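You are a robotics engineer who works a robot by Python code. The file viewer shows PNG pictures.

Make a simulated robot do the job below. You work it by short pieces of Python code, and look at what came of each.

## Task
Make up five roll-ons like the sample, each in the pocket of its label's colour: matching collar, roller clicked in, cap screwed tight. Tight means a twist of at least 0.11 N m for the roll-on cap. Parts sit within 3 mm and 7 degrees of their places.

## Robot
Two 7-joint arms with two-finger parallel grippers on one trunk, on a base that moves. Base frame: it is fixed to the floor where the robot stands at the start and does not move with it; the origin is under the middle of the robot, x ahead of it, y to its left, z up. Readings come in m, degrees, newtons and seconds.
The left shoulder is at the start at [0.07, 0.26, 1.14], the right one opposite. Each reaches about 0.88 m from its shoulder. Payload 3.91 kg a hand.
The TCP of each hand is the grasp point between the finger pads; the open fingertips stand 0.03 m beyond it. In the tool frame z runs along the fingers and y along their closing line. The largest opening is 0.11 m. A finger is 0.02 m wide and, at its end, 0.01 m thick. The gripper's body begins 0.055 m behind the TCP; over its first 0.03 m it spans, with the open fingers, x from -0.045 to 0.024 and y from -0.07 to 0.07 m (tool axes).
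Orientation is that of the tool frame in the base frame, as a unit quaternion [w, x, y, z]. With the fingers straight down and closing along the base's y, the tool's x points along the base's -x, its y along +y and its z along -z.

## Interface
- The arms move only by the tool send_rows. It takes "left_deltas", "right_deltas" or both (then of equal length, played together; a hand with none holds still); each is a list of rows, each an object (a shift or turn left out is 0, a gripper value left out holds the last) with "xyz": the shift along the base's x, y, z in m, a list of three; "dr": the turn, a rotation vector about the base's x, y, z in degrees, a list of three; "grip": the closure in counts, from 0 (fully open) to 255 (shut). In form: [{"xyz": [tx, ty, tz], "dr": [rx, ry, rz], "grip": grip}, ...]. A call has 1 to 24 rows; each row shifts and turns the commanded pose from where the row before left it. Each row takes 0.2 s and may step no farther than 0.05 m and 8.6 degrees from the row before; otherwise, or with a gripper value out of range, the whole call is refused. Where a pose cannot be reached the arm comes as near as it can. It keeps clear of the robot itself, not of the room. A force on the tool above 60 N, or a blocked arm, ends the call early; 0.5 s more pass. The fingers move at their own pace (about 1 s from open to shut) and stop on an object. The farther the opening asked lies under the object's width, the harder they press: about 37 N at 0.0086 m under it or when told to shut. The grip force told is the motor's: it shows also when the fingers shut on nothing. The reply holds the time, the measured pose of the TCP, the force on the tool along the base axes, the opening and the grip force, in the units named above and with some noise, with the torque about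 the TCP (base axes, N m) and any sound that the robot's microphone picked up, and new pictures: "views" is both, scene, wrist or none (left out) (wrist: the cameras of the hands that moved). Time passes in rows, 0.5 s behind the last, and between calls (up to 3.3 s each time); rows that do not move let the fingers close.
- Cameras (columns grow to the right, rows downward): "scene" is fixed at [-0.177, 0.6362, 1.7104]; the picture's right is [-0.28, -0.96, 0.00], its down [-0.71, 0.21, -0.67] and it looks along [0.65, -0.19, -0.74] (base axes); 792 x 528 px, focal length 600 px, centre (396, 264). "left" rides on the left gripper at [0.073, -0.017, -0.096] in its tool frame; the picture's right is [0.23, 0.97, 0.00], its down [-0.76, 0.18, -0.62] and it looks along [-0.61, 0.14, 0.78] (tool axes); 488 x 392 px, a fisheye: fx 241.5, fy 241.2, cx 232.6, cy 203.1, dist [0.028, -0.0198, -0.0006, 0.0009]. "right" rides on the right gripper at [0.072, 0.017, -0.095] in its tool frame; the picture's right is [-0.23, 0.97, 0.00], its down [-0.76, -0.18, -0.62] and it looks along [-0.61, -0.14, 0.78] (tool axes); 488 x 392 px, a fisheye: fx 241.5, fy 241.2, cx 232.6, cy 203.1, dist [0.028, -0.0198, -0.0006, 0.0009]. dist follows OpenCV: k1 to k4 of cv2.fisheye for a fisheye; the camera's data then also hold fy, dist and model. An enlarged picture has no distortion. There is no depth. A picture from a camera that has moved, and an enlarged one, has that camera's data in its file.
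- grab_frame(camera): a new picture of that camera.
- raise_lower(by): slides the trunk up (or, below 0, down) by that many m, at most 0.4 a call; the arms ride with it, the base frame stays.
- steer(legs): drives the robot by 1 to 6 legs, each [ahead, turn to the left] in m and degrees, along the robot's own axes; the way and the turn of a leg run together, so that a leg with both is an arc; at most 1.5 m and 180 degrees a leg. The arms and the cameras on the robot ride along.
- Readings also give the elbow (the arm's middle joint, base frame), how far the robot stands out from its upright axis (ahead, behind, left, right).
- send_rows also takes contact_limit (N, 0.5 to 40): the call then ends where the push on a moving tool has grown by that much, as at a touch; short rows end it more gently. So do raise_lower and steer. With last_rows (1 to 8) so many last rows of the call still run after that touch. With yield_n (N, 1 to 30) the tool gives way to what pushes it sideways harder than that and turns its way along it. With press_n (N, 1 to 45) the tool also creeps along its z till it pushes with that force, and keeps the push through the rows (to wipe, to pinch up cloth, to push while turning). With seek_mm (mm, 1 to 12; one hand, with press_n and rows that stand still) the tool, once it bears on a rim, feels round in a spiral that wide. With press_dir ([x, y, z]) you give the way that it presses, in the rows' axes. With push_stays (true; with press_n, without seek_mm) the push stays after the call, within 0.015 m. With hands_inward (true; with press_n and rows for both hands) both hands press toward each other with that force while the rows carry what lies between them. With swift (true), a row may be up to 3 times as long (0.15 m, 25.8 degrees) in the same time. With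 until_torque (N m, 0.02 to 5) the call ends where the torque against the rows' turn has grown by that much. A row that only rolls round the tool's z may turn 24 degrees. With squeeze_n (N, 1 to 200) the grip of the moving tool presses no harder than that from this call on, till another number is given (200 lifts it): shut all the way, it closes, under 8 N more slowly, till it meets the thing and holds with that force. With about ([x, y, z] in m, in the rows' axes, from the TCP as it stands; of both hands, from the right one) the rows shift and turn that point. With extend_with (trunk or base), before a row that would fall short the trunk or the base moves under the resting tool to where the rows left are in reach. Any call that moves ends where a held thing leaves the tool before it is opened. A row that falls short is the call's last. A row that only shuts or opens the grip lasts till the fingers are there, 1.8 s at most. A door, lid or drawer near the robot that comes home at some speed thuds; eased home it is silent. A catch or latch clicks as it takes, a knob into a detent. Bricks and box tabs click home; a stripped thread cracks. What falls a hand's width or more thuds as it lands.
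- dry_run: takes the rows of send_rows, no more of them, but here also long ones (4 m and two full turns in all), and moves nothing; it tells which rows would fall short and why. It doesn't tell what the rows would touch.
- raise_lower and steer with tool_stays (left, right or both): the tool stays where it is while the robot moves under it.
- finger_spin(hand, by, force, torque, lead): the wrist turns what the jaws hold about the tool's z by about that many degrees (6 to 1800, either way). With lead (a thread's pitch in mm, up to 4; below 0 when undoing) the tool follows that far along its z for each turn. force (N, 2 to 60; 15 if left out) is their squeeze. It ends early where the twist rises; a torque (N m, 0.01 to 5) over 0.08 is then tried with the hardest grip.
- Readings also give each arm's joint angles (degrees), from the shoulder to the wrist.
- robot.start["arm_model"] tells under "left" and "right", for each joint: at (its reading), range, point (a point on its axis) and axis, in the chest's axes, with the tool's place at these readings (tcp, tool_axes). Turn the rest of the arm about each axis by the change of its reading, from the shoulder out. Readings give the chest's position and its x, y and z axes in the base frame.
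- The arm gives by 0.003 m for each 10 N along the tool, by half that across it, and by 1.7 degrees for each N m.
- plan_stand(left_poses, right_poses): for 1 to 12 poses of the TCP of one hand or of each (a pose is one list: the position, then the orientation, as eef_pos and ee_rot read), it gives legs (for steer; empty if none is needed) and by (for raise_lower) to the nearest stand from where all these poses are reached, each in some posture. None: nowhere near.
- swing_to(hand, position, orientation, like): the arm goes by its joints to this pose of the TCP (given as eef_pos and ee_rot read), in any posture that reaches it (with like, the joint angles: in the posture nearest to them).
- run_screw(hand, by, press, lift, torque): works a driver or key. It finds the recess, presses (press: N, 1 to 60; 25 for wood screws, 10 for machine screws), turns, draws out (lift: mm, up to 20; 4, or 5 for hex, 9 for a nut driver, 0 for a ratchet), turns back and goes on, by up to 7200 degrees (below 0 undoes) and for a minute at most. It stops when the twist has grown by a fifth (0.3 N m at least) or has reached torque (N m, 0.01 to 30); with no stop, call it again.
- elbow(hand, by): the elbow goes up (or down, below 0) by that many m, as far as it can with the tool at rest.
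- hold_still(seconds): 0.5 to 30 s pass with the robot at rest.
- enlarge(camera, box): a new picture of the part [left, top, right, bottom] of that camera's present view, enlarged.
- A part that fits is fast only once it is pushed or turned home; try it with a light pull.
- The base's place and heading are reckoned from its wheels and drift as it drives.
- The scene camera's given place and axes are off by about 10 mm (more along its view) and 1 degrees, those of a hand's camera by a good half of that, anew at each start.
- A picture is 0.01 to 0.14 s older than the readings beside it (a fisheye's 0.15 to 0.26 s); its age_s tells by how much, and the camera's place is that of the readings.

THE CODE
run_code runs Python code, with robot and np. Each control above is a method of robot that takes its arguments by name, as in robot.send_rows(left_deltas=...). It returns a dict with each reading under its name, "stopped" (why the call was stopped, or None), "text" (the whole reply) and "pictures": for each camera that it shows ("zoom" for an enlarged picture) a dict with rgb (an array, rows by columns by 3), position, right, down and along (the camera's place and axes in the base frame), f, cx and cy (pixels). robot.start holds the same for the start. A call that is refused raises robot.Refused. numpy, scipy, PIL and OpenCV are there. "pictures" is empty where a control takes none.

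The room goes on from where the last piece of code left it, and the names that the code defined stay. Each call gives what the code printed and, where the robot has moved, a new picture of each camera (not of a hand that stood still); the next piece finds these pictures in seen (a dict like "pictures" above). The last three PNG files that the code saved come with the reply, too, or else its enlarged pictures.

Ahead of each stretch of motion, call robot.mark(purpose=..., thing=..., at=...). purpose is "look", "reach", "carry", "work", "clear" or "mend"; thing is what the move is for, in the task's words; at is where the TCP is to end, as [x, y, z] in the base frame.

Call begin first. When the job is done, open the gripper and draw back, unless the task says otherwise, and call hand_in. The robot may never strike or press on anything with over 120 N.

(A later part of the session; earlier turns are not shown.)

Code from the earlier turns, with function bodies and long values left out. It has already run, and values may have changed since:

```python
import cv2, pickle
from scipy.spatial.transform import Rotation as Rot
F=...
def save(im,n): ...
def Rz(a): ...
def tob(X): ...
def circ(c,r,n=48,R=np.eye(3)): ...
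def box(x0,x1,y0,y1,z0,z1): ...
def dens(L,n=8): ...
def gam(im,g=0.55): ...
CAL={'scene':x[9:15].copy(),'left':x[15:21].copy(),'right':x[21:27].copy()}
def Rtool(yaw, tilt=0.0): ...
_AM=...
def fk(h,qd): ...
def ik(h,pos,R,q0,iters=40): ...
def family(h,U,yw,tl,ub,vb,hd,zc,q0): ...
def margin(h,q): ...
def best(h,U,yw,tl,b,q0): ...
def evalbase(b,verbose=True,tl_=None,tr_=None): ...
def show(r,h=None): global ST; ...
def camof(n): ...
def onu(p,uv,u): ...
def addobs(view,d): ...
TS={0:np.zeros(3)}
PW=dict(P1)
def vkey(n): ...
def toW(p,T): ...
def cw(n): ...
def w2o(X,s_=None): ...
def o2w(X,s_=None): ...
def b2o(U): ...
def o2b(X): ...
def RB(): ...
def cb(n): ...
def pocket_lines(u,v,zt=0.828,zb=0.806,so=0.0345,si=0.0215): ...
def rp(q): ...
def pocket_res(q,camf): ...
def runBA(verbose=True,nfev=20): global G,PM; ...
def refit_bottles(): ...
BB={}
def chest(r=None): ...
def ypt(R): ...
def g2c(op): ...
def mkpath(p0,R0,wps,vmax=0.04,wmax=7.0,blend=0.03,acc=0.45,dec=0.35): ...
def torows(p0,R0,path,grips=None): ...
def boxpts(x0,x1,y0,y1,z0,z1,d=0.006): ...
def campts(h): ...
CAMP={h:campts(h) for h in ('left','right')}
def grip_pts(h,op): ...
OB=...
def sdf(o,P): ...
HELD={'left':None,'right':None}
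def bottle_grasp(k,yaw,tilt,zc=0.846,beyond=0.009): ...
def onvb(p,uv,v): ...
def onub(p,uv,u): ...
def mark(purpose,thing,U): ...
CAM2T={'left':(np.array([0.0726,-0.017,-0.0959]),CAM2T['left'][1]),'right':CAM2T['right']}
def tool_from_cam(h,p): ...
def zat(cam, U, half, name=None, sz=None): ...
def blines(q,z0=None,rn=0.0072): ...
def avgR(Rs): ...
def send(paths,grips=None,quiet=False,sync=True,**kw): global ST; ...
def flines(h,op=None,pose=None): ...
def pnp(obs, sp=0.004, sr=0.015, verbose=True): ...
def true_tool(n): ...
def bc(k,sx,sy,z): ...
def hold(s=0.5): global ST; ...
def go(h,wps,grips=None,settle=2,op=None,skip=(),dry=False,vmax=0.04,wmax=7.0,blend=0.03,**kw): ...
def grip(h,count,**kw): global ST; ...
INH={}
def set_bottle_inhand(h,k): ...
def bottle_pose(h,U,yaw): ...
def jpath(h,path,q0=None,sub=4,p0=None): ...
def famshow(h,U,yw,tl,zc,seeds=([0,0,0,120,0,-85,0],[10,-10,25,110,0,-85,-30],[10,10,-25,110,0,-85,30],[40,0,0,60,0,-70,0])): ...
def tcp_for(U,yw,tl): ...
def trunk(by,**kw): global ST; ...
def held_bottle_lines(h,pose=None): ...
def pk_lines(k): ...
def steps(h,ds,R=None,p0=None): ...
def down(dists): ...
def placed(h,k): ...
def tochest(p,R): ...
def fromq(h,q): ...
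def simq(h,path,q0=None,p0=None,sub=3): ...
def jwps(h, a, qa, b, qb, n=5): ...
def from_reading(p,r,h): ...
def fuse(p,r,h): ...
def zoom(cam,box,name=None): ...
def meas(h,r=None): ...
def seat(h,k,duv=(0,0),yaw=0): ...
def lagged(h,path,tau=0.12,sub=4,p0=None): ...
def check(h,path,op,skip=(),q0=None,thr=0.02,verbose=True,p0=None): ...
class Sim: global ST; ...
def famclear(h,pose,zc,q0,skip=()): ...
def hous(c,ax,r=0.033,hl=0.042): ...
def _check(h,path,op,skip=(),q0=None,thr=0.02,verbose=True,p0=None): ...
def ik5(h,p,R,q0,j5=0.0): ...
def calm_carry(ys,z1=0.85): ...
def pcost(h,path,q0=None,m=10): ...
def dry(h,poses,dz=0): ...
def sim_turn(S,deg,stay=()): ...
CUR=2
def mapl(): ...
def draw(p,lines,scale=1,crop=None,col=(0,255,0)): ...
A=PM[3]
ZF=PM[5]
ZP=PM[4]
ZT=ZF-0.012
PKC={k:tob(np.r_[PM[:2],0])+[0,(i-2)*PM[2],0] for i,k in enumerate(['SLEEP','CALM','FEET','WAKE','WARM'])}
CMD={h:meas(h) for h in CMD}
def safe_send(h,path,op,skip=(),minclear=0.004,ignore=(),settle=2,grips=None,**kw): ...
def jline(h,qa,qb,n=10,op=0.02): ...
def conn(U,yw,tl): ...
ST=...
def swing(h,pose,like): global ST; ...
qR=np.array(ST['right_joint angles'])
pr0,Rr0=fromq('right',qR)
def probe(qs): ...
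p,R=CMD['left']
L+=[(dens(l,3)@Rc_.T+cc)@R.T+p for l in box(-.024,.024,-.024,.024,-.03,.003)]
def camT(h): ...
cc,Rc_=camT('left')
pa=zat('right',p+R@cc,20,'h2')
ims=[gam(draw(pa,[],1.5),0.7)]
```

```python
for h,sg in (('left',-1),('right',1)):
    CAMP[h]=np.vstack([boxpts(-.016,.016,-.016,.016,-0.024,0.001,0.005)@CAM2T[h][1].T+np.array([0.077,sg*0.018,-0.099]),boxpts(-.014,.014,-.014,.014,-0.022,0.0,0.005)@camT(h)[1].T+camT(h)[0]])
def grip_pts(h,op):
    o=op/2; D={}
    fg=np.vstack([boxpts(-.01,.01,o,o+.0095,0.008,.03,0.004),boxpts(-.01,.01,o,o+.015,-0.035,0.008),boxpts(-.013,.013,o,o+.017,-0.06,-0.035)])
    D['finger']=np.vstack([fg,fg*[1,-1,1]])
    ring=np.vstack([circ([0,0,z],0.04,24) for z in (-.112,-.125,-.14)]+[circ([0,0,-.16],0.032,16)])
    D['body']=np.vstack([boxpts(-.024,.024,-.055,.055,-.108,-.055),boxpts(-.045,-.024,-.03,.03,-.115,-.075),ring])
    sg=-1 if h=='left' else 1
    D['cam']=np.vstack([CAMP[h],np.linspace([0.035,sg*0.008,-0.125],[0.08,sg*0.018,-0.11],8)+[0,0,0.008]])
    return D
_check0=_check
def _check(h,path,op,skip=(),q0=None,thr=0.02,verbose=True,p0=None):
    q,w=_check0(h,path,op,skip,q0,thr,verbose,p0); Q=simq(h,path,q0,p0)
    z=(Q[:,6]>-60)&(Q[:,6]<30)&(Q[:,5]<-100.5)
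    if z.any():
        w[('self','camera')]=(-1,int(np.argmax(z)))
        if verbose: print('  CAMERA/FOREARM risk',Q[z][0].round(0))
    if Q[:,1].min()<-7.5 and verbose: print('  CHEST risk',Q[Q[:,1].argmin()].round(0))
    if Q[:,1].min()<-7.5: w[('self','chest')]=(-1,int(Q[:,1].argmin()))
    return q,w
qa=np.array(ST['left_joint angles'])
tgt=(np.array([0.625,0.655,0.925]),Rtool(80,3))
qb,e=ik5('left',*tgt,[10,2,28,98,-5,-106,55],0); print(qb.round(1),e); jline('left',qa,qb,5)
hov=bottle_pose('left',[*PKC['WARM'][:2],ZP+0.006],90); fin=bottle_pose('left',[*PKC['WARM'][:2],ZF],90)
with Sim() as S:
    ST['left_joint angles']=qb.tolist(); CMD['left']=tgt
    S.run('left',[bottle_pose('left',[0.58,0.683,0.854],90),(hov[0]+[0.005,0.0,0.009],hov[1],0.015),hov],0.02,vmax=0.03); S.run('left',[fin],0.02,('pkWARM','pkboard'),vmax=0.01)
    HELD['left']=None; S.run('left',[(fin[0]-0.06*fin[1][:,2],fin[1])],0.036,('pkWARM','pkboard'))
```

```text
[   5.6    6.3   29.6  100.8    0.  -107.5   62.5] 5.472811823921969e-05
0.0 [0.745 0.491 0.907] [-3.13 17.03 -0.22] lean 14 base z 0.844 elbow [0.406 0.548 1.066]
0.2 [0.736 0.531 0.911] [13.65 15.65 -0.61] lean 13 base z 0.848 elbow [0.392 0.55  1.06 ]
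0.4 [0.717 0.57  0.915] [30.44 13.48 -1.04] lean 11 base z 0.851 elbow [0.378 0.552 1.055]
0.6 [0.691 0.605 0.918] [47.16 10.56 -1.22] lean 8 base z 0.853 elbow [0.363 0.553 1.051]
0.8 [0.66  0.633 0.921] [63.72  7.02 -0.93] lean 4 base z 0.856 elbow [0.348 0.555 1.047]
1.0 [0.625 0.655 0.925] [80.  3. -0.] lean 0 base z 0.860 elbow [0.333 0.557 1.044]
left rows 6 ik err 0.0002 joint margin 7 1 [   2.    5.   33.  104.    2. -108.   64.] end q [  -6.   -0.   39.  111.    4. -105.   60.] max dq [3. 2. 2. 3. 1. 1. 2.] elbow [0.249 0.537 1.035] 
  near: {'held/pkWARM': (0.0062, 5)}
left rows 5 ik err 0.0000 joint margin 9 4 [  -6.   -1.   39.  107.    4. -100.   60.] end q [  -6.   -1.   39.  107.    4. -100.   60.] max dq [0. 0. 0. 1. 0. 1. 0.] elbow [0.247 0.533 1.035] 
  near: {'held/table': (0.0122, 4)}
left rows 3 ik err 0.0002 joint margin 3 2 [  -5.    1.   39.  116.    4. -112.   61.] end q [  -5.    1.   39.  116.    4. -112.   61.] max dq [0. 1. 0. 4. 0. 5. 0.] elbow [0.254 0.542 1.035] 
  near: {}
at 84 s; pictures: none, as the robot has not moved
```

```python
mark('carry','WARM bottle',fin[0]); swing('left',tgt,qb)
if np.abs(np.array(ST['left_joint angles'])-qb).max()<12:
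    path=mkpath(*CMD['left'],[bottle_pose('left',[0.58,0.683,0.854],90),(hov[0]+[0.005,0.0,0.009],hov[1],0.015),hov],vmax=0.03)
    r=safe_send('left',path,0.02)
    pa=zat('left',[*PKC['WARM'][:2],0.85],50,'u13'); save(np.hstack([gam(draw(pa,[],1.6),0.7),draw(pa,held_bottle_lines('left')+pk_lines('WARM'),1.6)]),'o1.png')
    print('base',(CMD['left'][0]+CMD['left'][1]@INH['left'][0]))
```

```text
left U [0.6253 0.6552 0.9244] [80.05  3.07  0.15] q [5.3, 6.7, 28.5, 100.9, 1.7, -107.5, 61.9] elbow [0.331 0.558 1.043] open 0.0203 t 85.6 None ['stops so far: 1']
left rows 6 ik err 0.0002 joint margin 7 1 [   2.    6.   32.  104.    4. -108.   63.] end q [  -6.    0.   38.  111.    5. -105.   60.] max dq [3. 2. 2. 3. 1. 1. 2.] elbow [0.248 0.54  1.035] 
  near: {'held/pkWARM': (0.0062, 5)}
left U [0.5224 0.683  0.9051] ypt [89.9   2.9  -0.32] err mm [-0.   0.3  0.5] deg [ 0.02 -0.32 -0.1 ] read-cam [-0.2 -0.5 -0.4] 
  F [ 0.3  1.  -1.1] T [0.01 0.01 0.02] open 0.0203 gf 17.1 q [-6.3, 0.3, 37.7, 111.6, 6.2, -105.4, 59.0] elbow [0.247 0.541 1.034] chest z 1.414
t 87.3 stopped: None ["left joints allow a turn about the tool's z of: [50.0, -130.0]", 'stops so far: 1']
base [0.5228 0.6854 0.8399]
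at 87 s; pictures: scene, left, o1.png
```

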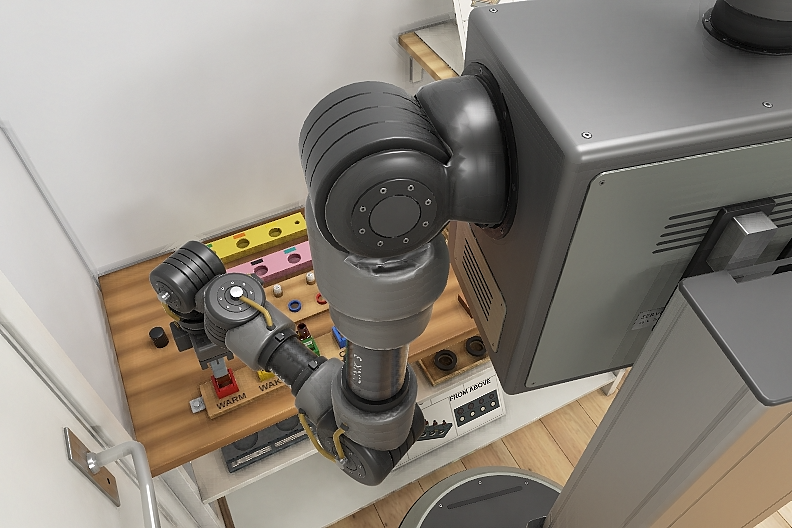

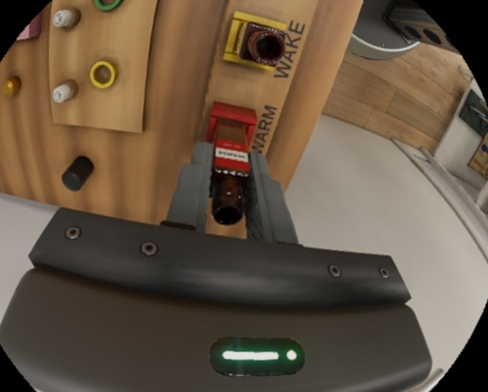

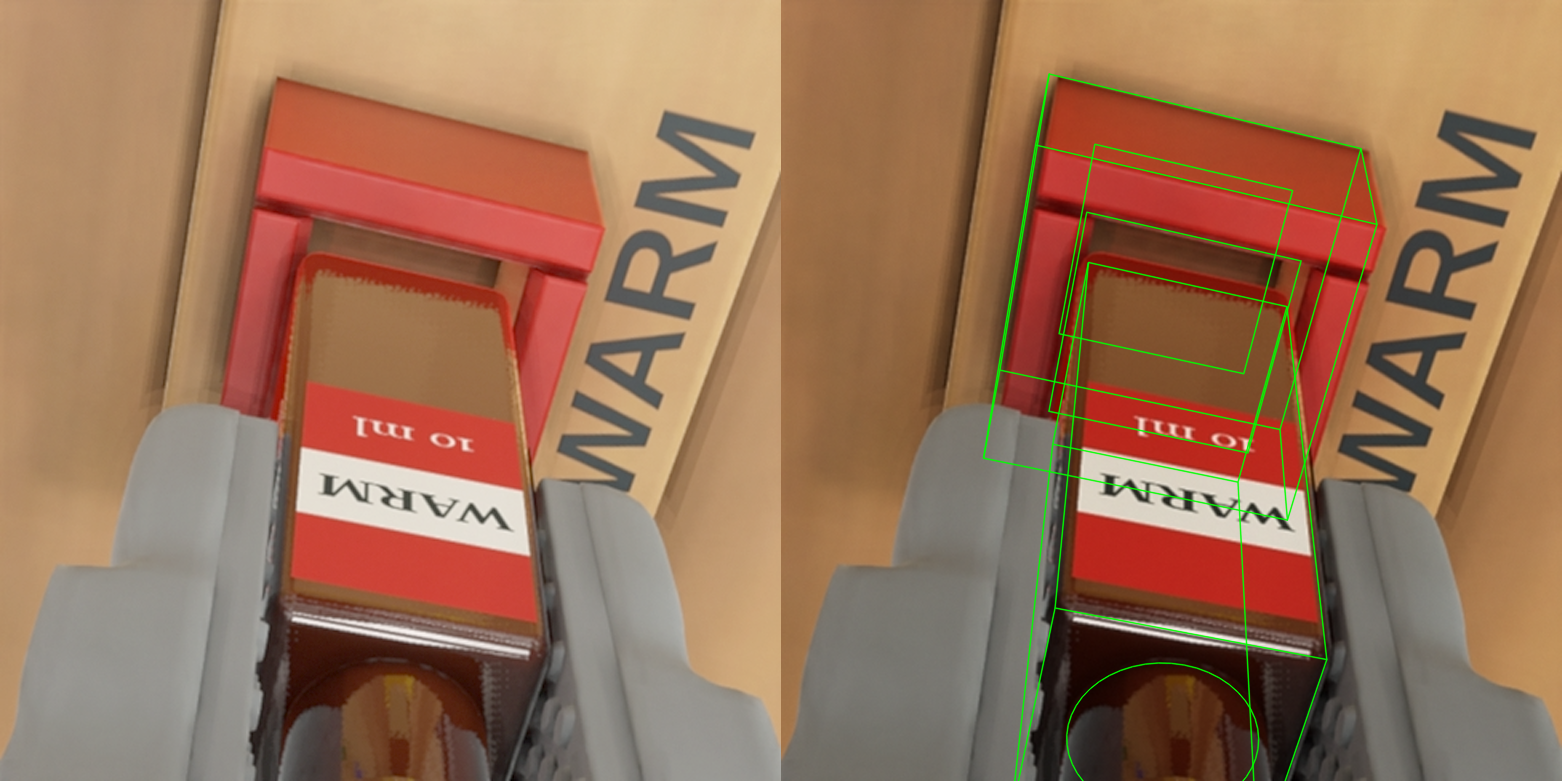

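```python
ps=zat('scene',[*PKC['WARM'][:2],0.845],28,'u14'); save(np.hstack([gam(draw(ps,[],1.5,(200,0,600,528)),0.7),draw(ps,held_bottle_lines('left')+pk_lines('WARM'),1.5,(200,0,600,528))]),'o1.png')
```

```text
at 87 s; pictures: o1.png
```

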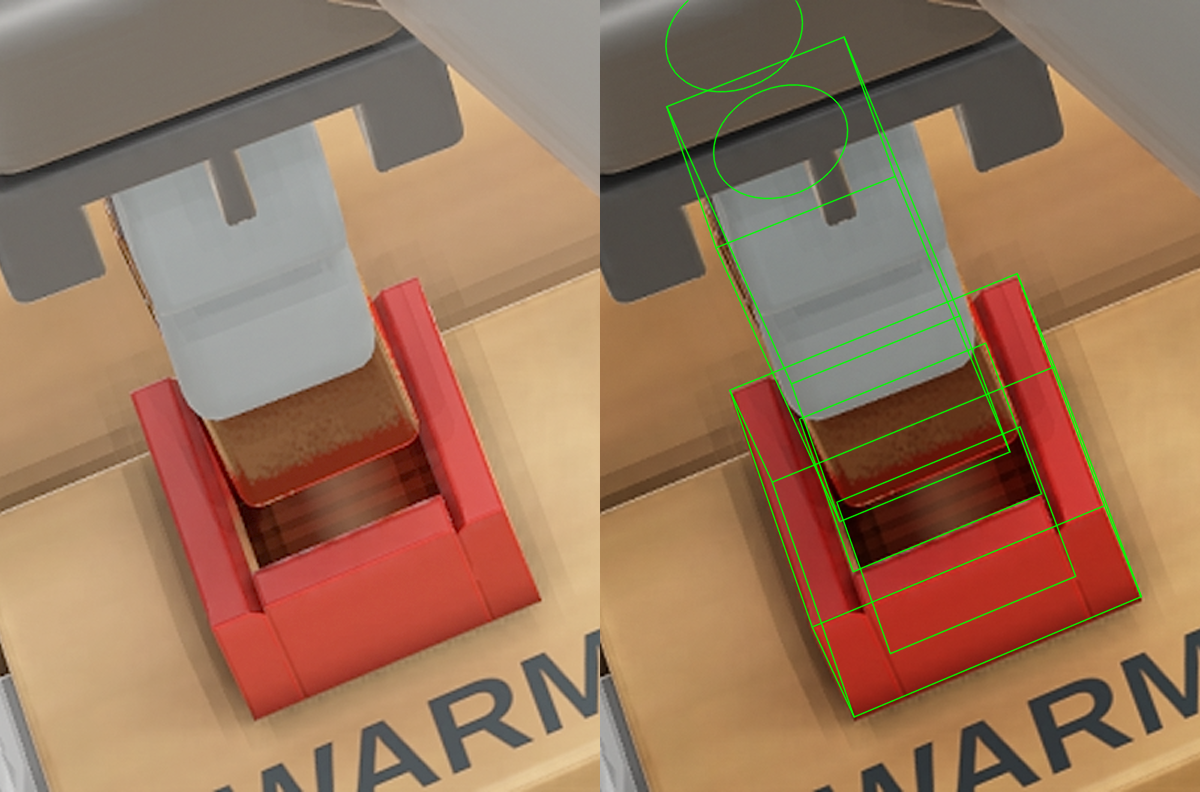

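```python
ok=seat('left','WARM',(-0.0009,0.0015),yaw=90); print(ok)
```

```text
left U [0.5215 0.6845 0.8769] ypt [89.92  3.06  0.11] err mm [-0.1  0.3  2.6] deg [ 0.18  0.11 -0.08] read-cam [-1.   0.1 -0.2] 
  F [-0.5  0.6  0.1] T [ 0.05  0.02 -0.01] open 0.0203 gf 17.2 q [-6.7, -0.1, 37.5, 106.9, 6.3, -100.4, 58.9] elbow [0.244 0.537 1.036] chest z 1.414
t 89.9 stopped: stopped in row 10 (left hand): the force on the tool changed by as much as was asked; the commanded pose now lies on the row's line, as far along as the tool got ["left joints allow a turn about the tool's z of: [80.0, -150.0]", 'stops so far: 1', "stopped in row 10 (left hand): the force on the tool changed by as much as was asked; the commanded pose now lies on the row's line, as far along as the tool got"]
base [0.5214 0.6871 0.8117]
True
at 90 s; pictures: scene, left
```

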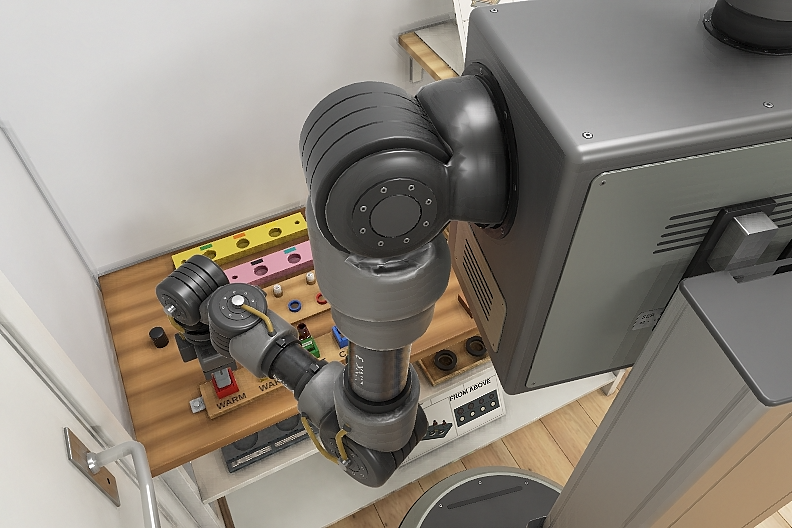

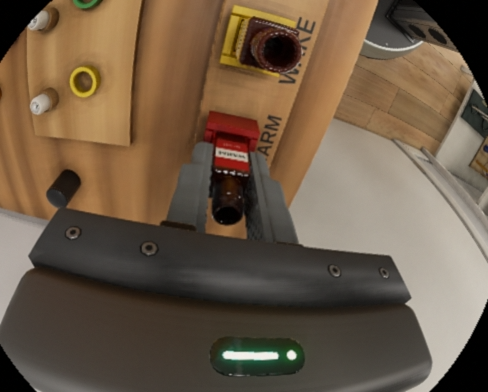

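```python
placed('left','WARM')
def oblines(keys):
    L=[]
    for k in keys:
        o=OB[k]
        if o[0]=='b': L+=[dens(l,3) for l in box(o[1][0],o[2][0],o[1][1],o[2][1],max(o[1][2],ZT),o[2][2])]
        else: L+=[circ([*o[1],o[3]],o[2]),circ([*o[1],ZT],o[2])]
    return L
for k in PW:
    if k.startswith('cap'): OB[k]=('c',tob(PW[k])[:2],0.012,0.830)
keys=[k for k in OB if k.startswith(('fr','peg','chan'))]+['plate','geranium','cap5']
save(np.hstack([draw(cb('u11'),oblines(keys),1.6),draw(cb('s1e'),oblines(keys),1.6)]),'o1.png')
save(draw(cb('m4'),oblines(keys),1.6),'o2.png'); save(draw(cb('m1'),oblines(keys),1.6),'o3.png')
```

```text
at 90 s; pictures: o1.png, o2.png, o3.png
```

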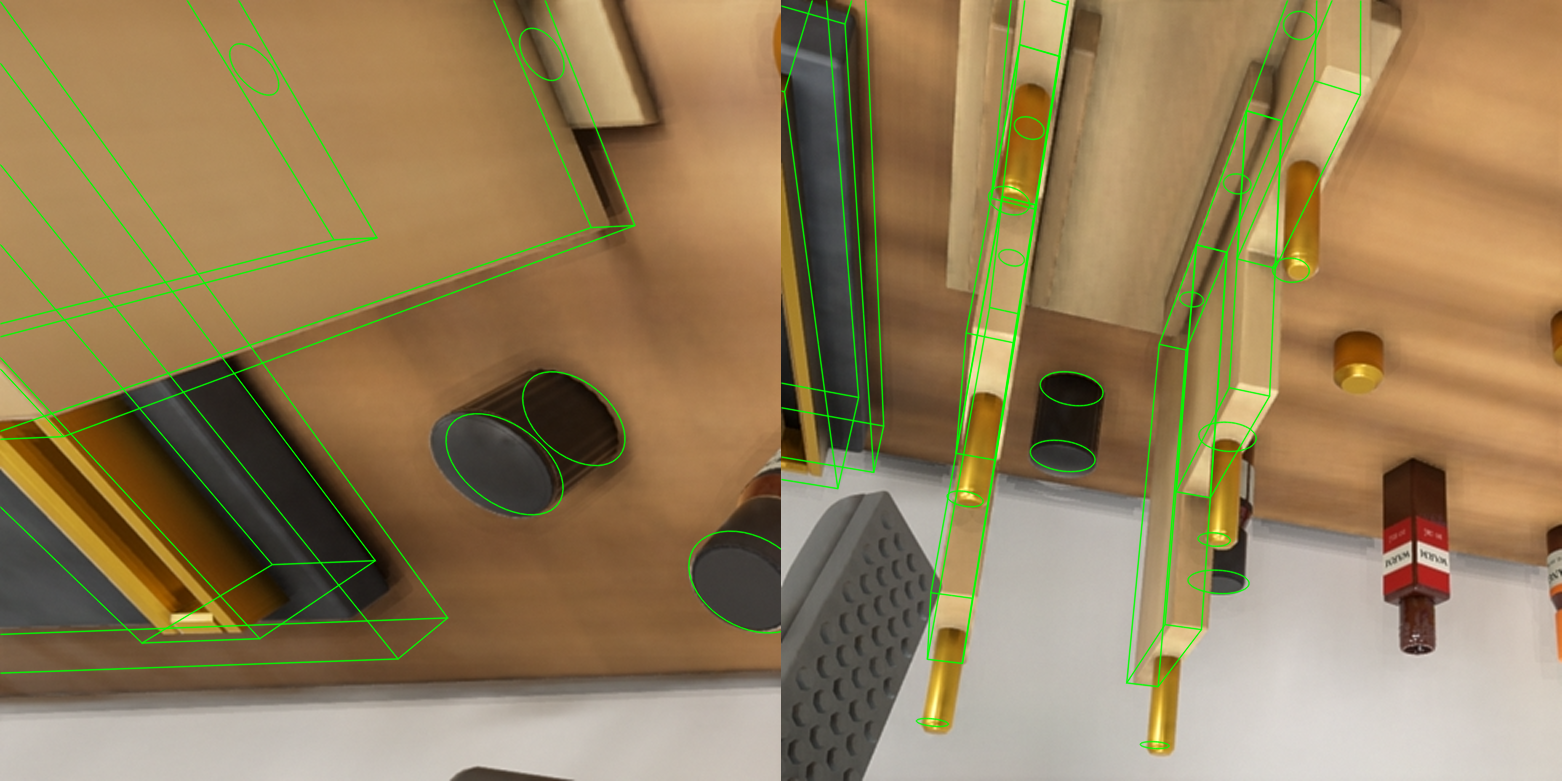

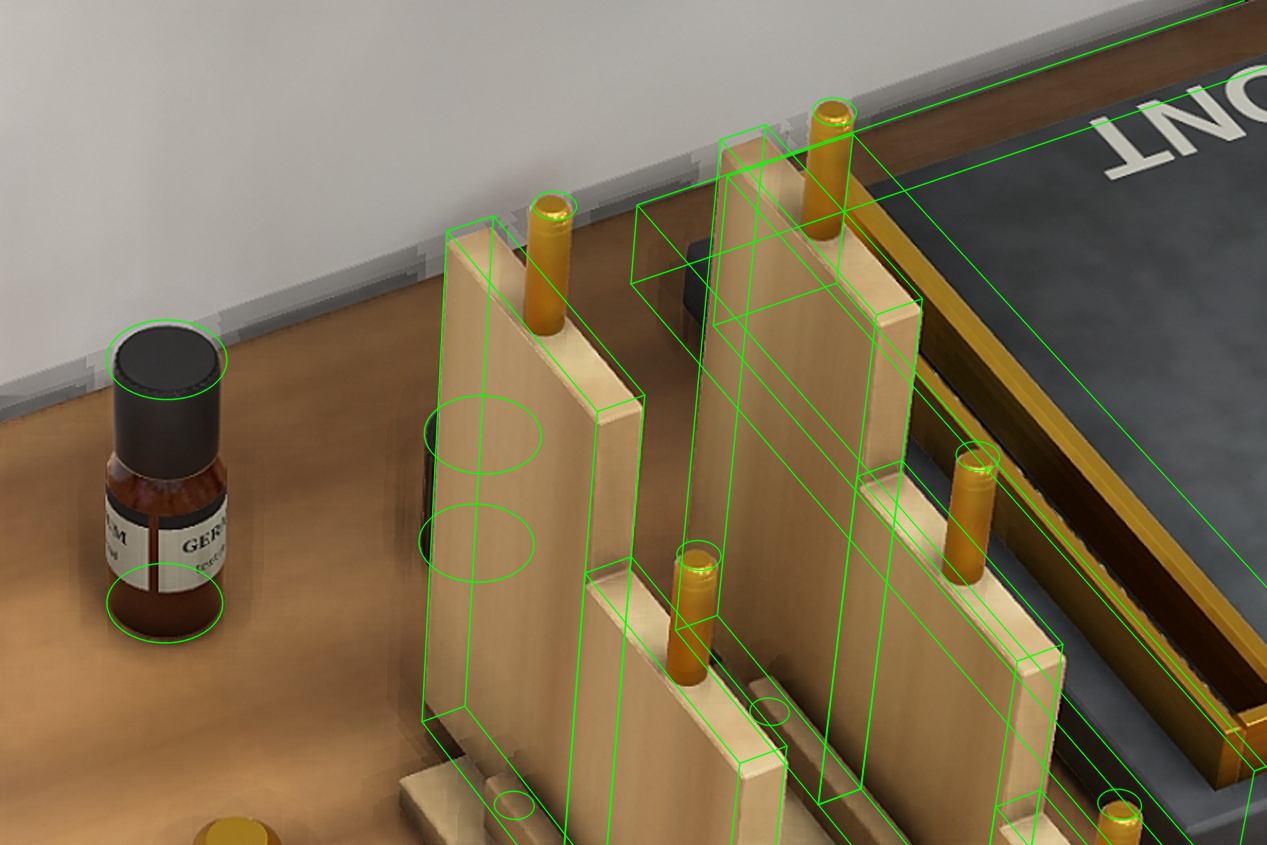

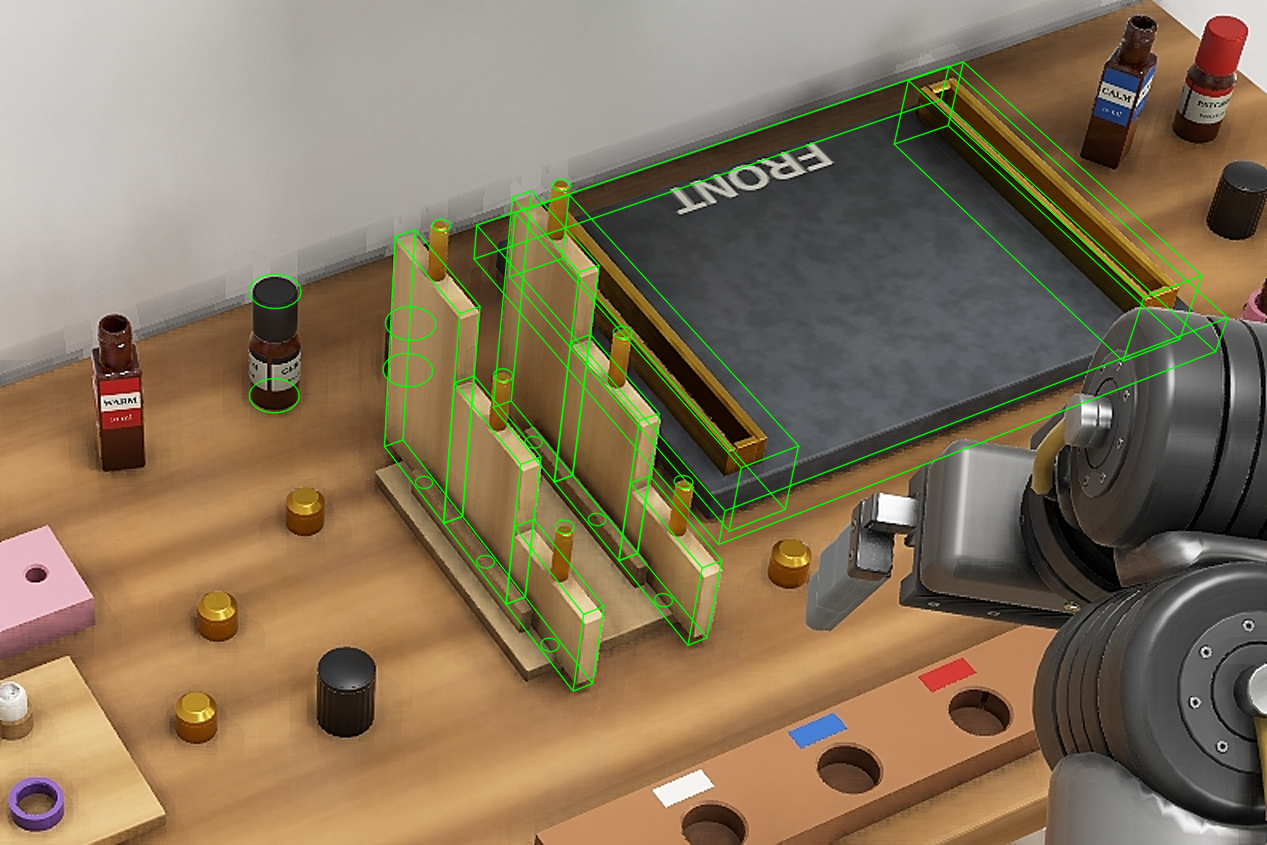

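```python
import inspect, time
names=[k for k,v in globals().items() if inspect.isfunction(v)]
np.set_printoptions(precision=4,suppress=True,linewidth=200)
for k,v in OB.items(): print(k,v)
print(HELD, INH)
print({k:tuple(np.round(tob(v),4)) for k,v in PW.items()})
print(TS, A, CUR)
print(PKC, BB)
print(list(F.keys()) if isinstance(F,dict) else type(F))
```

```text
, -0.38, 0.76], [0.9, 0.85, 0.7998])
ledge ('b', [0.677, -0.293, 1.12], [0.9, 0.184, 1.6])
bracket ('b', [0.865, 0.135, 1.035], [0.9, 0.16, 1.13])
bracket2 ('b', [0.865, -0.27, 1.035], [0.9, -0.245, 1.13])
handle ('b', [0.23, 0.783, 1.01], [0.375, 0.85, 1.032])
pkboard ('b', [0.48, 0.35, 0.79], [0.553, 0.73, 0.812])
tray ('b', [0.598, 0.362, 0.79], [0.7, 0.715, 0.807])
pink ('b', [0.715, 0.345, 0.79], [0.767, 0.635, 0.817])
yellow ('b', [0.79, 0.43, 0.79], [0.845, 0.72, 0.817])
plate ('b', [0.63, -0.215, 0.79], [0.855, 0.075, 0.822])
brown ('b', [0.46, -0.035, 0.79], [0.52, 0.252, 0.817])
orange ('c', array([0.8374, 0.3959]), 0.012, 0.866)
geranium ('c', [0.811, 0.2116], 0.012, 0.866)
sampA ('c', [0.5415, -0.1453], 0.018, 0.926)
sampB ('c', [0.572, -0.1675], 0.018, 0.92)
vet ('c', [0.5733, -0.2652], 0.012, 0.865)
teal ('c', [0.6115, -0.27], 0.012, 0.865)
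lemon ('c', array([ 0.691, -0.318]), 0.012, 0.866)
patch ('c', array([ 0.773, -0.319]), 0.012, 0.866)
white ('c', array([ 0.6144, -0.3186]), 0.012, 0.866)
lav ('c', array([ 0.4945, -0.268 ]), 0.012, 0.866)
berg ('c', array([ 0.5338, -0.3175]), 0.012, 0.866)
frL0 ('b', [0.584, 0.17099999999999999, 0.79], [0.642, 0.181, 0.85])
pegL0 ('c', [0.612, 0.176], 0.004, 0.875)
frL1 ('b', [0.642, 0.17099999999999999, 0.79], [0.699, 0.181, 0.888])
pegL1 ('c', [0.669, 0.176], 0.004, 0.915)
frL2 ('b', [0.699, 0.17099999999999999, 0.79], [0.756, 0.181, 0.928])
pegL2 ('c', [0.7265, 0.176], 0.004, 0.954)
frR0 ('b', [0.584, 0.1114, 0.79], [0.642, 0.12140000000000001, 0.85])
pegR0 ('c', [0.612, 0.1164], 0.004, 0.875)
frR1 ('b', [0.642, 0.1114, 0.79], [0.699, 0.12140000000000001, 0.888])
pegR1 ('c', [0.669, 0.1164], 0.004, 0.915)
frR2 ('b', [0.699, 0.1114, 0.79], [0.756, 0.12140000000000001, 0.928])
pegR2 ('c', [0.7265, 0.1164], 0.004, 0.954)
pkSLEEP ('b', [np.float64(0.5044701475371829), np.float64(0.3802181199708528), 0.79], [np.float64(0.5388701475371829), np.float64(0.4146181199708528), 0.8332])
pkCALM ('b', [np.float64(0.5044701475371829), np.float64(0.4518615790993076), 0.79], [np.float64(0.5388701475371829), np.float64(0.48626157909930756), 0.8332])
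pkFEET ('b', [np.float64(0.5044701475371829), np.float64(0.5235050382277623), 0.79], [np.float64(0.5388701475371829), np.float64(0.5579050382277623), 0.8332])
pkWAKE ('b', [np.float64(0.5044701475371829), np.float64(0.595148497356217), 0.79], [np.float64(0.5388701475371829), np.float64(0.629548497356217), 0.8332])
pkWARM ('b', [np.float64(0.5044701475371829), np.float64(0.6667919564846717), 0.79], [np.float64(0.5388701475371829), np.float64(0.7011919564846717), 0.8332])
CALM ('c', array([ 0.7784, -0.2637]), 0.0141, 0.883)
col_purple ('c', array([0.6232, 0.4189]), 0.0105, 0.815)
col_red ('c', array([0.6204, 0.4718]), 0.0105, 0.815)
col_blue ('c', array([0.6265, 0.524 ]), 0.0105, 0.815)
col_yellow ('c', array([0.6332, 0.6559]), 0.0105, 0.815)
col_green ('c', array([0.6345, 0.5902]), 0.0105, 0.815)
rol5 ('c', array([0.6707, 0.4091]), 0.008, 0.831)
rol4 ('c', array([0.6708, 0.4751]), 0.008, 0.831)
rol3 ('c', array([0.6711, 0.5407]), 0.008, 0.831)
rol1 ('c', array([0.6707, 0.6717]), 0.008, 0.831)
cap_mid ('c', array([0.6173, 0.2771]), 0.012, 0.83)
nut1 ('c', array([0.6391, 0.3374]), 0.008, 0.816)
nut2 ('c', array([0.6879, 0.3033]), 0.008, 0.816)
cap_left ('c', array([0.6692, 0.7624]), 0.012, 0.83)
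cap_r1 ('c', array([ 0.5538, -0.0294]), 0.012, 0.83)
cap_r2 ('c', array([ 0.7031, -0.2861]), 0.012, 0.83)
cap5 ('c', array([0.7978, 0.1451]), 0.012, 0.83)
rol2 ('c', array([0.6709, 0.6062]), 0.008, 0.831)
inWAKE ('b', [np.float64(0.510757221821397), np.float64(0.6013075573856591), 0.79], [np.float64(0.5327572218213971), np.float64(0.6233075573856591), 0.873])
neckWAKE ('c', array([0.5218, 0.6123]), 0.0085, 0.895)
inFEET ('b', [np.float64(0.5114677475476156), np.float64(0.5302247294555413), 0.79], [np.float64(0.5334677475476156), np.float64(0.5522247294555414), 0.873])
neckFEET ('c', array([0.5225, 0.5412]), 0.0085, 0.895)
inSLEEP ('b', [np.float64(0.5114677475476156), np.float64(0.3866164797005762), 0.79], [np.float64(0.5334677475476156), np.float64(0.40861647970057624), 0.873])
neckSLEEP ('c', array([0.5225, 0.3976]), 0.0085, 0.895)
chanR ('b', [0.645, -0.205, 0.79], [0.835, -0.17, 0.841])
chanL ('b', [0.635, 0.035, 0.79], [0.835, 0.066, 0.841])
inWARM ('b', [np.float64(0.5114415064000501), np.float64(0.6740656837154678), 0.79], [np.float64(0.5334415064000502), np.float64(0.6960656837154678), 0.873])
neckWARM ('c', array([0.5224, 0.6851]), 0.0085, 0.895)
{'left': None, 'right': None} {'left': (array([0.0009, 0.    , 0.0652]), np.float64(2.88))}
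{'col_purple': (np.float64(0.6237), np.float64(0.4191), np.float64(0.8157)), 'col_red': (np.float64(0.6214), np.float64(0.4725), np.float64(0.8157)), 'col_blue': (np.float64(0.6276), np.float64(0.5244), np.float64(0.8158)), 'col_yellow': (np.float64(0.6341), np.float64(0.6562), np.float64(0.8158)), 'col_green': (np.float64(0.6356), np.float64(0.5908), np.float64(0.8157)), 'rol5': (np.float64(0.6722), np.float64(0.4092), np.float64(0.8288)), 'rol4': (np.float64(0.6715), np.float64(0.4755), np.float64(0.8288)), 'rol3': (np.float64(0.6723), np.float64(0.5411), np.float64(0.8287)), 'rol1': (np.float64(0.6715), np.float64(0.6727), np.float64(0.8287)), 'boltR': (np.float64(0.5179), np.float64(0.345), np.float64(0.8053)), 'boltL': (np.float64(0.5182), np.float64(0.7378), np.float64(0.8052)), 'cap_mid': (np.float64(0.6173), np.float64(0.2771), np.float64(0.8311)), 'nut1': (np.float64(0.6407), np.float64(0.3373), np.float64(0.8151)), 'nut2': (np.float64(0.6893), np.float64(0.3029), np.float64(0.8151)), 'brownL': (np.float64(0.4874), np.float64(0.2273), np.float64(0.8182)), 'brownW': (np.float64(0.505), np.float64(0.1776), np.float64(0.8183)), 'brownR': (np.float64(0.4901), np.float64(-0.0087), np.float64(0.8181)), 'samp_cap': (np.float64(0.5414), np.float64(-0.1455), np.float64(0.9255)), 'samp_rol': (np.float64(0.572), np.float64(-0.1678), np.float64(0.9187)), 'WAKE': (np.float64(0.5416), np.float64(0.801), np.float64(0.8826)), 'FEET': (np.float64(0.597), np.float64(0.7438), np.float64(0.8824)), 'SLEEP': (np.float64(0.7324), np.float64(0.7731), np.float64(0.8825)), 'cap_left': (np.float64(0.6692), np.float64(0.7624), np.float64(0.8311)), 'vet': (np.float64(0.5735), np.float64(-0.2663), np.float64(0.865)), 'teal': (np.float64(0.612), np.float64(-0.2713), np.float64(0.8651)), 'pinkR':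 (np.float64(0.7404), np.float64(0.3677), np.float64(0.8175)), 'cap_r1': (np.float64(0.5538), np.float64(-0.0294), np.float64(0.831)), 'cap_r2': (np.float64(0.7031), np.float64(-0.2861), np.float64(0.8311)), 'CALM': (np.float64(0.7782), np.float64(-0.2639), np.float64(0.8826)), 'peg2R': (np.float64(0.6683), np.float64(0.1172), np.float64(0.915)), 'peg3R': (np.float64(0.7263), np.float64(0.1173), np.float64(0.9544)), 'peg3L': (np.float64(0.7257), np.float64(0.1771), np.float64(0.9543)), 'WARM': (np.float64(0.8077), np.float64(0.2955), np.float64(0.8825)), 'cap5': (np.float64(0.7978), np.float64(0.1451), np.float64(0.8311)), 'rol2': (np.float64(0.6721), np.float64(0.6068), np.float64(0.8288))}
{0: array([0., 0., 0.]), 1: array([ 0.0259, -0.0098, -0.0223]), 2: array([ 0.0212, -0.0032, -0.0058])} 0.188620457506427 2
{'SLEEP': array([0.5224, 0.3977, 0.    ]), 'CALM': array([0.5224, 0.4695, 0.    ]), 'FEET': array([0.5224, 0.5414, 0.    ]), 'WAKE': array([0.5224, 0.6132, 0.    ]), 'WARM': array([0.5224, 0.6851, 0.    ])} {'WAKE': array([  0.5418,   0.8014, -40.103 ]), 'FEET': array([ 0.5969,  0.7438, 14.7393]), 'SLEEP': array([ 0.7326,  0.7727, 26.9719]), 'CALM': array([ 0.7784, -0.2639, 31.8381]), 'WARM': array([  0.8078,   0.2941, -15.2251])}
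['col_purple', 'col_red', 'col_blue', 'col_yellow', 'col_green', 'rol5', 'rol4', 'rol3', 'rol1', 'boltR', 'boltL', 'cap_mid', 'nut1', 'nut2', 'brownL', 'brownW', 'brownR', 'samp_cap', 'samp_rol', 'WAKE', 'FEET', 'SLEEP', 'cap_left', 'vet', 'teal', 'pinkR', 'cap_r1', 'CALM', 'peg2R', 'peg3R', 'peg3L', 'WARM', 'cap_r2', 'rol2', 'cap5']
at 90 s; pictures: none, as the robot has not moved
```

```python
p=robot.grab_frame(camera='scene')['pictures']['scene']
save(cv2.resize(p['rgb'],None,fx=1.8,fy=1.8,interpolation=cv2.INTER_CUBIC),'sc')
print(ST['text'])
print({k:OB[k] for k in list(OB)[:6]})
print(_AM['left'][5],_AM['right'][5])
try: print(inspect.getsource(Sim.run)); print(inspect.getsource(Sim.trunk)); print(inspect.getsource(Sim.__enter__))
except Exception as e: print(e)
```

```text
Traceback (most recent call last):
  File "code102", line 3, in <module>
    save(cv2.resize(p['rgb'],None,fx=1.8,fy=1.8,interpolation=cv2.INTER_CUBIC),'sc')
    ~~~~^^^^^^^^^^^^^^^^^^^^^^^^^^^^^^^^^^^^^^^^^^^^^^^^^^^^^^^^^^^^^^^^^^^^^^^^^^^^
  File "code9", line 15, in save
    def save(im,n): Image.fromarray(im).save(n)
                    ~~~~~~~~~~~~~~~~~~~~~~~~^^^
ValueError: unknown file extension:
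at 90 s; pictures: none, as the robot has not moved
```

```python
save(cv2.resize(p['rgb'],None,fx=1.8,fy=1.8,interpolation=cv2.INTER_CUBIC),'sc.png')
print(ST['text'])
print({k:OB[k] for k in list(OB)[:6]})
print(_AM['left'][5],_AM['right'][5])
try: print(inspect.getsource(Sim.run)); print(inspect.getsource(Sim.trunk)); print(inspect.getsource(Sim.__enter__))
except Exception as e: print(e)
```

```text
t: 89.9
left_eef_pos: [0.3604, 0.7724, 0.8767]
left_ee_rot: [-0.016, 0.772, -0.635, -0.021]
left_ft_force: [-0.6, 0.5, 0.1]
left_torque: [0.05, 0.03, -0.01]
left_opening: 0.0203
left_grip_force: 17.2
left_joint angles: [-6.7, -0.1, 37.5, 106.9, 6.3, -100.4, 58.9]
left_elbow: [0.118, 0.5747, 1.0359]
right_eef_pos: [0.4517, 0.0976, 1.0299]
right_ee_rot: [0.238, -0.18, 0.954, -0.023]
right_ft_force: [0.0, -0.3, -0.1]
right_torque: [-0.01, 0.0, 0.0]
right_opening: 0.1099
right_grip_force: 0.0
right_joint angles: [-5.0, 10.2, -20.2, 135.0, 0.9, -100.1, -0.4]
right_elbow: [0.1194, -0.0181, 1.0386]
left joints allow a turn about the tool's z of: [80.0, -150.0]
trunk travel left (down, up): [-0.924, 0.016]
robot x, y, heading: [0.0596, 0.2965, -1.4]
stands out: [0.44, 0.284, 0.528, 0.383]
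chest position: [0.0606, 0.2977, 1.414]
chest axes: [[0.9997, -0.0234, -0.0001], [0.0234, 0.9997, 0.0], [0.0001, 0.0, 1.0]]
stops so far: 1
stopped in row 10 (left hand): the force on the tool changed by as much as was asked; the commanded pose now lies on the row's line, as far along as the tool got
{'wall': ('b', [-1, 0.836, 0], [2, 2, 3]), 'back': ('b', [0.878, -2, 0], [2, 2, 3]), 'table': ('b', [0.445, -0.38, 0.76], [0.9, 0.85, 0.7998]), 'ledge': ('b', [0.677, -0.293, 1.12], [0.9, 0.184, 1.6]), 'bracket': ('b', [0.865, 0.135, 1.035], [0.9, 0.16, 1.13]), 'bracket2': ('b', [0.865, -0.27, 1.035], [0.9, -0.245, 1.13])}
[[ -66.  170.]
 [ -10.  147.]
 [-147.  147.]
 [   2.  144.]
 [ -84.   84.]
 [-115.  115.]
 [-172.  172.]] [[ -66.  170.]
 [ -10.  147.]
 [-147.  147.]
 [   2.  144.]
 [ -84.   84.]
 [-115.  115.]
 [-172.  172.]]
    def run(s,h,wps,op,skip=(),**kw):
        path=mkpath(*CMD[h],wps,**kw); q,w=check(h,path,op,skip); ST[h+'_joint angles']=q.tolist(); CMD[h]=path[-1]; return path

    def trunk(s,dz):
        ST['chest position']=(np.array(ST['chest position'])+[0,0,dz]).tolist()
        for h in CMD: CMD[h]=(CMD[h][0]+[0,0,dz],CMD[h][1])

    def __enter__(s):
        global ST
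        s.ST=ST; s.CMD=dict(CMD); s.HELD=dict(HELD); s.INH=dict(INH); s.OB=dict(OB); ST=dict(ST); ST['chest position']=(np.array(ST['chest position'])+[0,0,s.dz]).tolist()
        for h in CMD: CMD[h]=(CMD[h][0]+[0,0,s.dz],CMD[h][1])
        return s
at 90 s; pictures: sc.png
```

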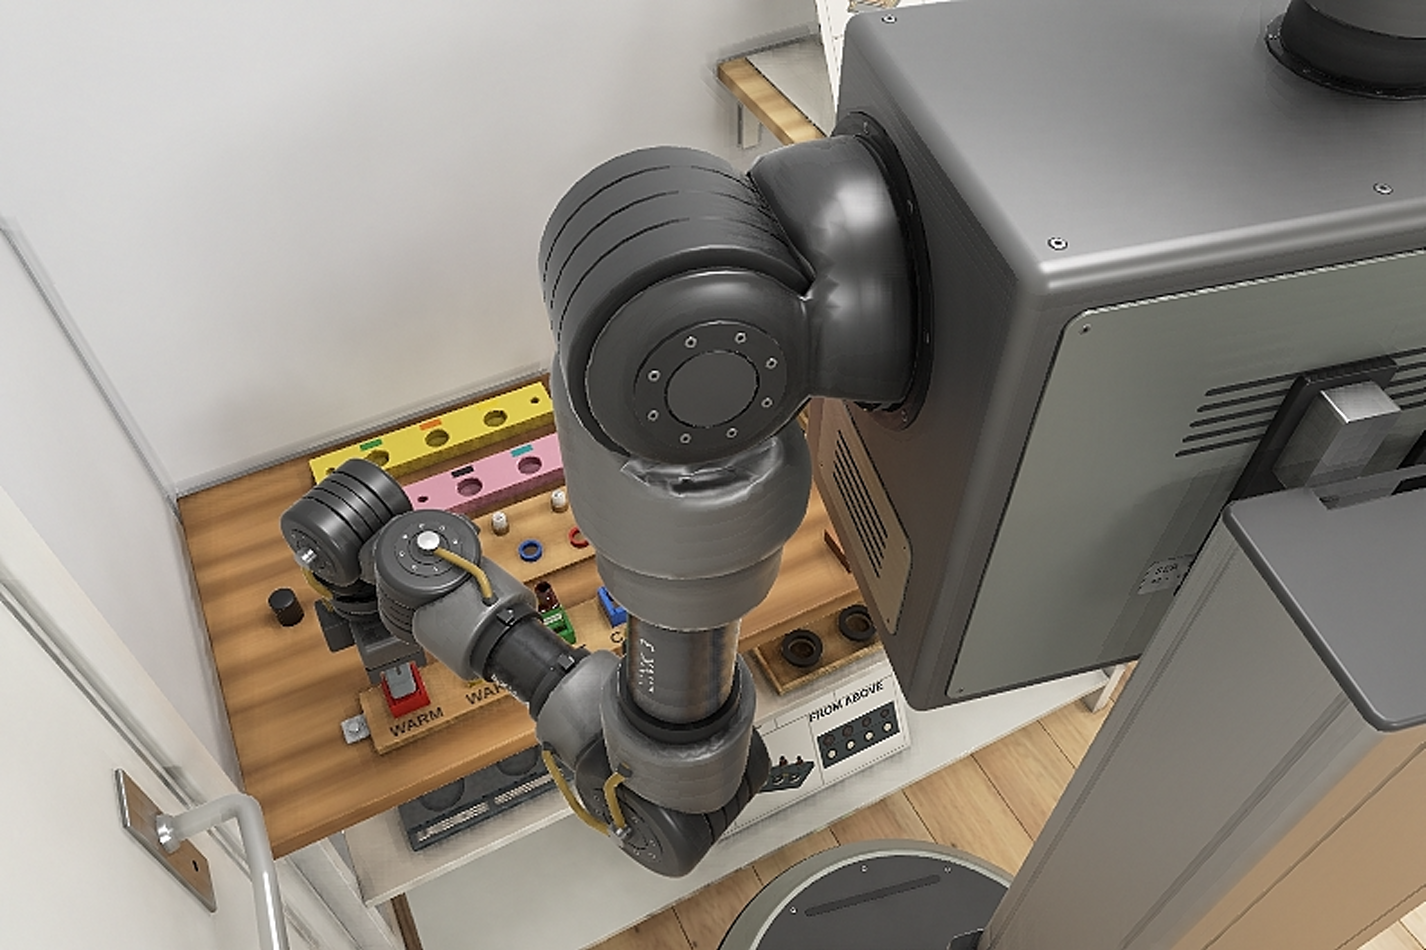

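```python
p,R,pts,axs=fk('left',[0,0,0,90,0,0,0]); print(pts,p); print(axs)
print(np.linalg.norm(np.diff(np.vstack([pts,p]),axis=0),axis=1))
print(chest())
```

```text
[[ 0.0699  0.1876  0.0001]
 [ 0.0699  0.2599  0.0001]
 [ 0.0699  0.2599 -0.1134]
 [ 0.1009  0.26   -0.3783]
 [ 0.333   0.26   -0.4093]
 [ 0.4106  0.26   -0.4093]
 [ 0.4656  0.26   -0.4093]] [ 0.6006  0.26   -0.4093]
[[ 0.     -1.     -0.0002]
 [ 1.     -0.      0.0001]
 [-0.0001 -0.0003  1.    ]
 [-0.     -1.     -0.0002]
 [-0.0001 -0.0001  1.    ]
 [-0.     -1.     -0.0002]
 [-1.     -0.     -0.0001]]
[0.0723 0.1136 0.2667 0.2342 0.0775 0.055  0.135 ]
(array([0.1346, 0.2767, 1.414 ]), array([[ 0.9763,  0.2161,  0.0001],
       [-0.2161,  0.9763, -0.    ],
       [-0.0001,  0.    ,  1.    ]]))
at 90 s; pictures: none, as the robot has not moved
```

```python
def allsol(h,U,yw,tl,b,n=24,seed=0):
    rng=np.random.default_rng(seed); lim=_AM[h][5]; out=[]
    Rb=Rz(np.radians(b[2])); pos=Rb.T@(np.array(U)-[b[0],b[1],b[3]]); R=Rtool(yw-b[2],tl)
    for i in range(n):
        q0=lim[:,0]+(lim[:,1]-lim[:,0])*(0.2+0.6*rng.random(7)); q0[1]=rng.uniform(0,70); q0[0]=rng.uniform(-20,80)
        q,e,pts=ik(h,pos,R,q0,60)
        if e>1e-3 or any(np.abs(q-o[0]).max()<15 for o in out): continue
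        out+=family(h,U,yw,tl,b[0],b[1],b[2],b[3],q)
    return [(q,P) for q,P in out if q[1]>-7.5]
for hd in (-12.5,0,10,20,30):
  for zc in (1.2,1.31,1.41):
    for yw in (90,0):
        R=Rtool(yw,38); U=np.array([0.5224,0.4695,ZF+0.046])-0.021*R[:,2]
        S=allsol('right',U,yw,38,(0.1346,0.2767,hd,zc),10)
        if S:
            q,P=max(S,key=lambda s:min(margin('right',s[0]),s[0][1]+8)); print(hd,zc,yw,len(S),q.round(0),'el',P[3].round(2))
        else: print(hd,zc,yw,'none')
```

```text
-12.5 1.2 90 none
-12.5 1.2 0 none
-12.5 1.31 90 none
-12.5 1.31 0 none
-12.5 1.41 90 none
-12.5 1.41 0 none
0 1.2 90 6 [ 66.  -2. -83.  98. -59. -24.  83.] el [0.55 0.06 1.05]
0 1.2 0 none
0 1.31 90 6 [ 51.  -1. -83.  85. -50. -28.  60.] el [0.5  0.06 1.07]
0 1.31 0 none
0 1.41 90 6 [ 41.  -3. -82.  68. -40. -23.  39.] el [0.45 0.07 1.13]
0 1.41 0 none
10 1.2 90 8 [ 74.   8. -93. 108. -50. -26.  95.] el [0.61 0.07 1.09]
10 1.2 0 none
10 1.31 90 10 [ 57.   9. -93.  96. -41. -29.  72.] el [0.57 0.06 1.11]
10 1.31 0 none
10 1.41 90 10 [ 46.   7. -93.  80. -30. -24.  53.] el [0.52 0.06 1.15]
10 1.41 0 none
20 1.2 90 9 [ 73.  19. -94. 118. -50. -32. 102.] el [0.65 0.09 1.09]
20 1.2 0 none
20 1.31 90 10 [ 56.  20. -92. 105. -38. -35.  76.] el [0.61 0.06 1.1 ]
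20 1.31 0 7 [  38.   -2.  -88.   95.    3. -109.  101.] el [0.49 0.18 1.01]
20 1.41 90 11 [ 44.  18. -91.  89. -26. -29.  56.] el [0.56 0.06 1.14]
20 1.41 0 8 [ 35.  -3. -94.  78.  -4. -94. 114.] el [0.47 0.18 1.1 ]
30 1.2 90 10 [ 65.  29. -82. 127. -61. -39. 108.] el [0.68 0.11 1.06]
30 1.2 0 none
30 1.31 90 10 [ 36.  29. -66. 113. -50. -44.  70.] el [0.59 0.06 1.04]
30 1.31 0 2 [  37.    6.  -86.  102.    4. -114.  106.] el [0.53 0.19 1.01]
30 1.41 90 12 [ 41.  28. -90.  97. -20. -34.  58.] el [0.6  0.07 1.15]
30 1.41 0 12 [ 34.   5. -91.  86.  -0. -99. 116.] el [0.51 0.19 1.09]
at 90 s; pictures: none, as the robot has not moved
```

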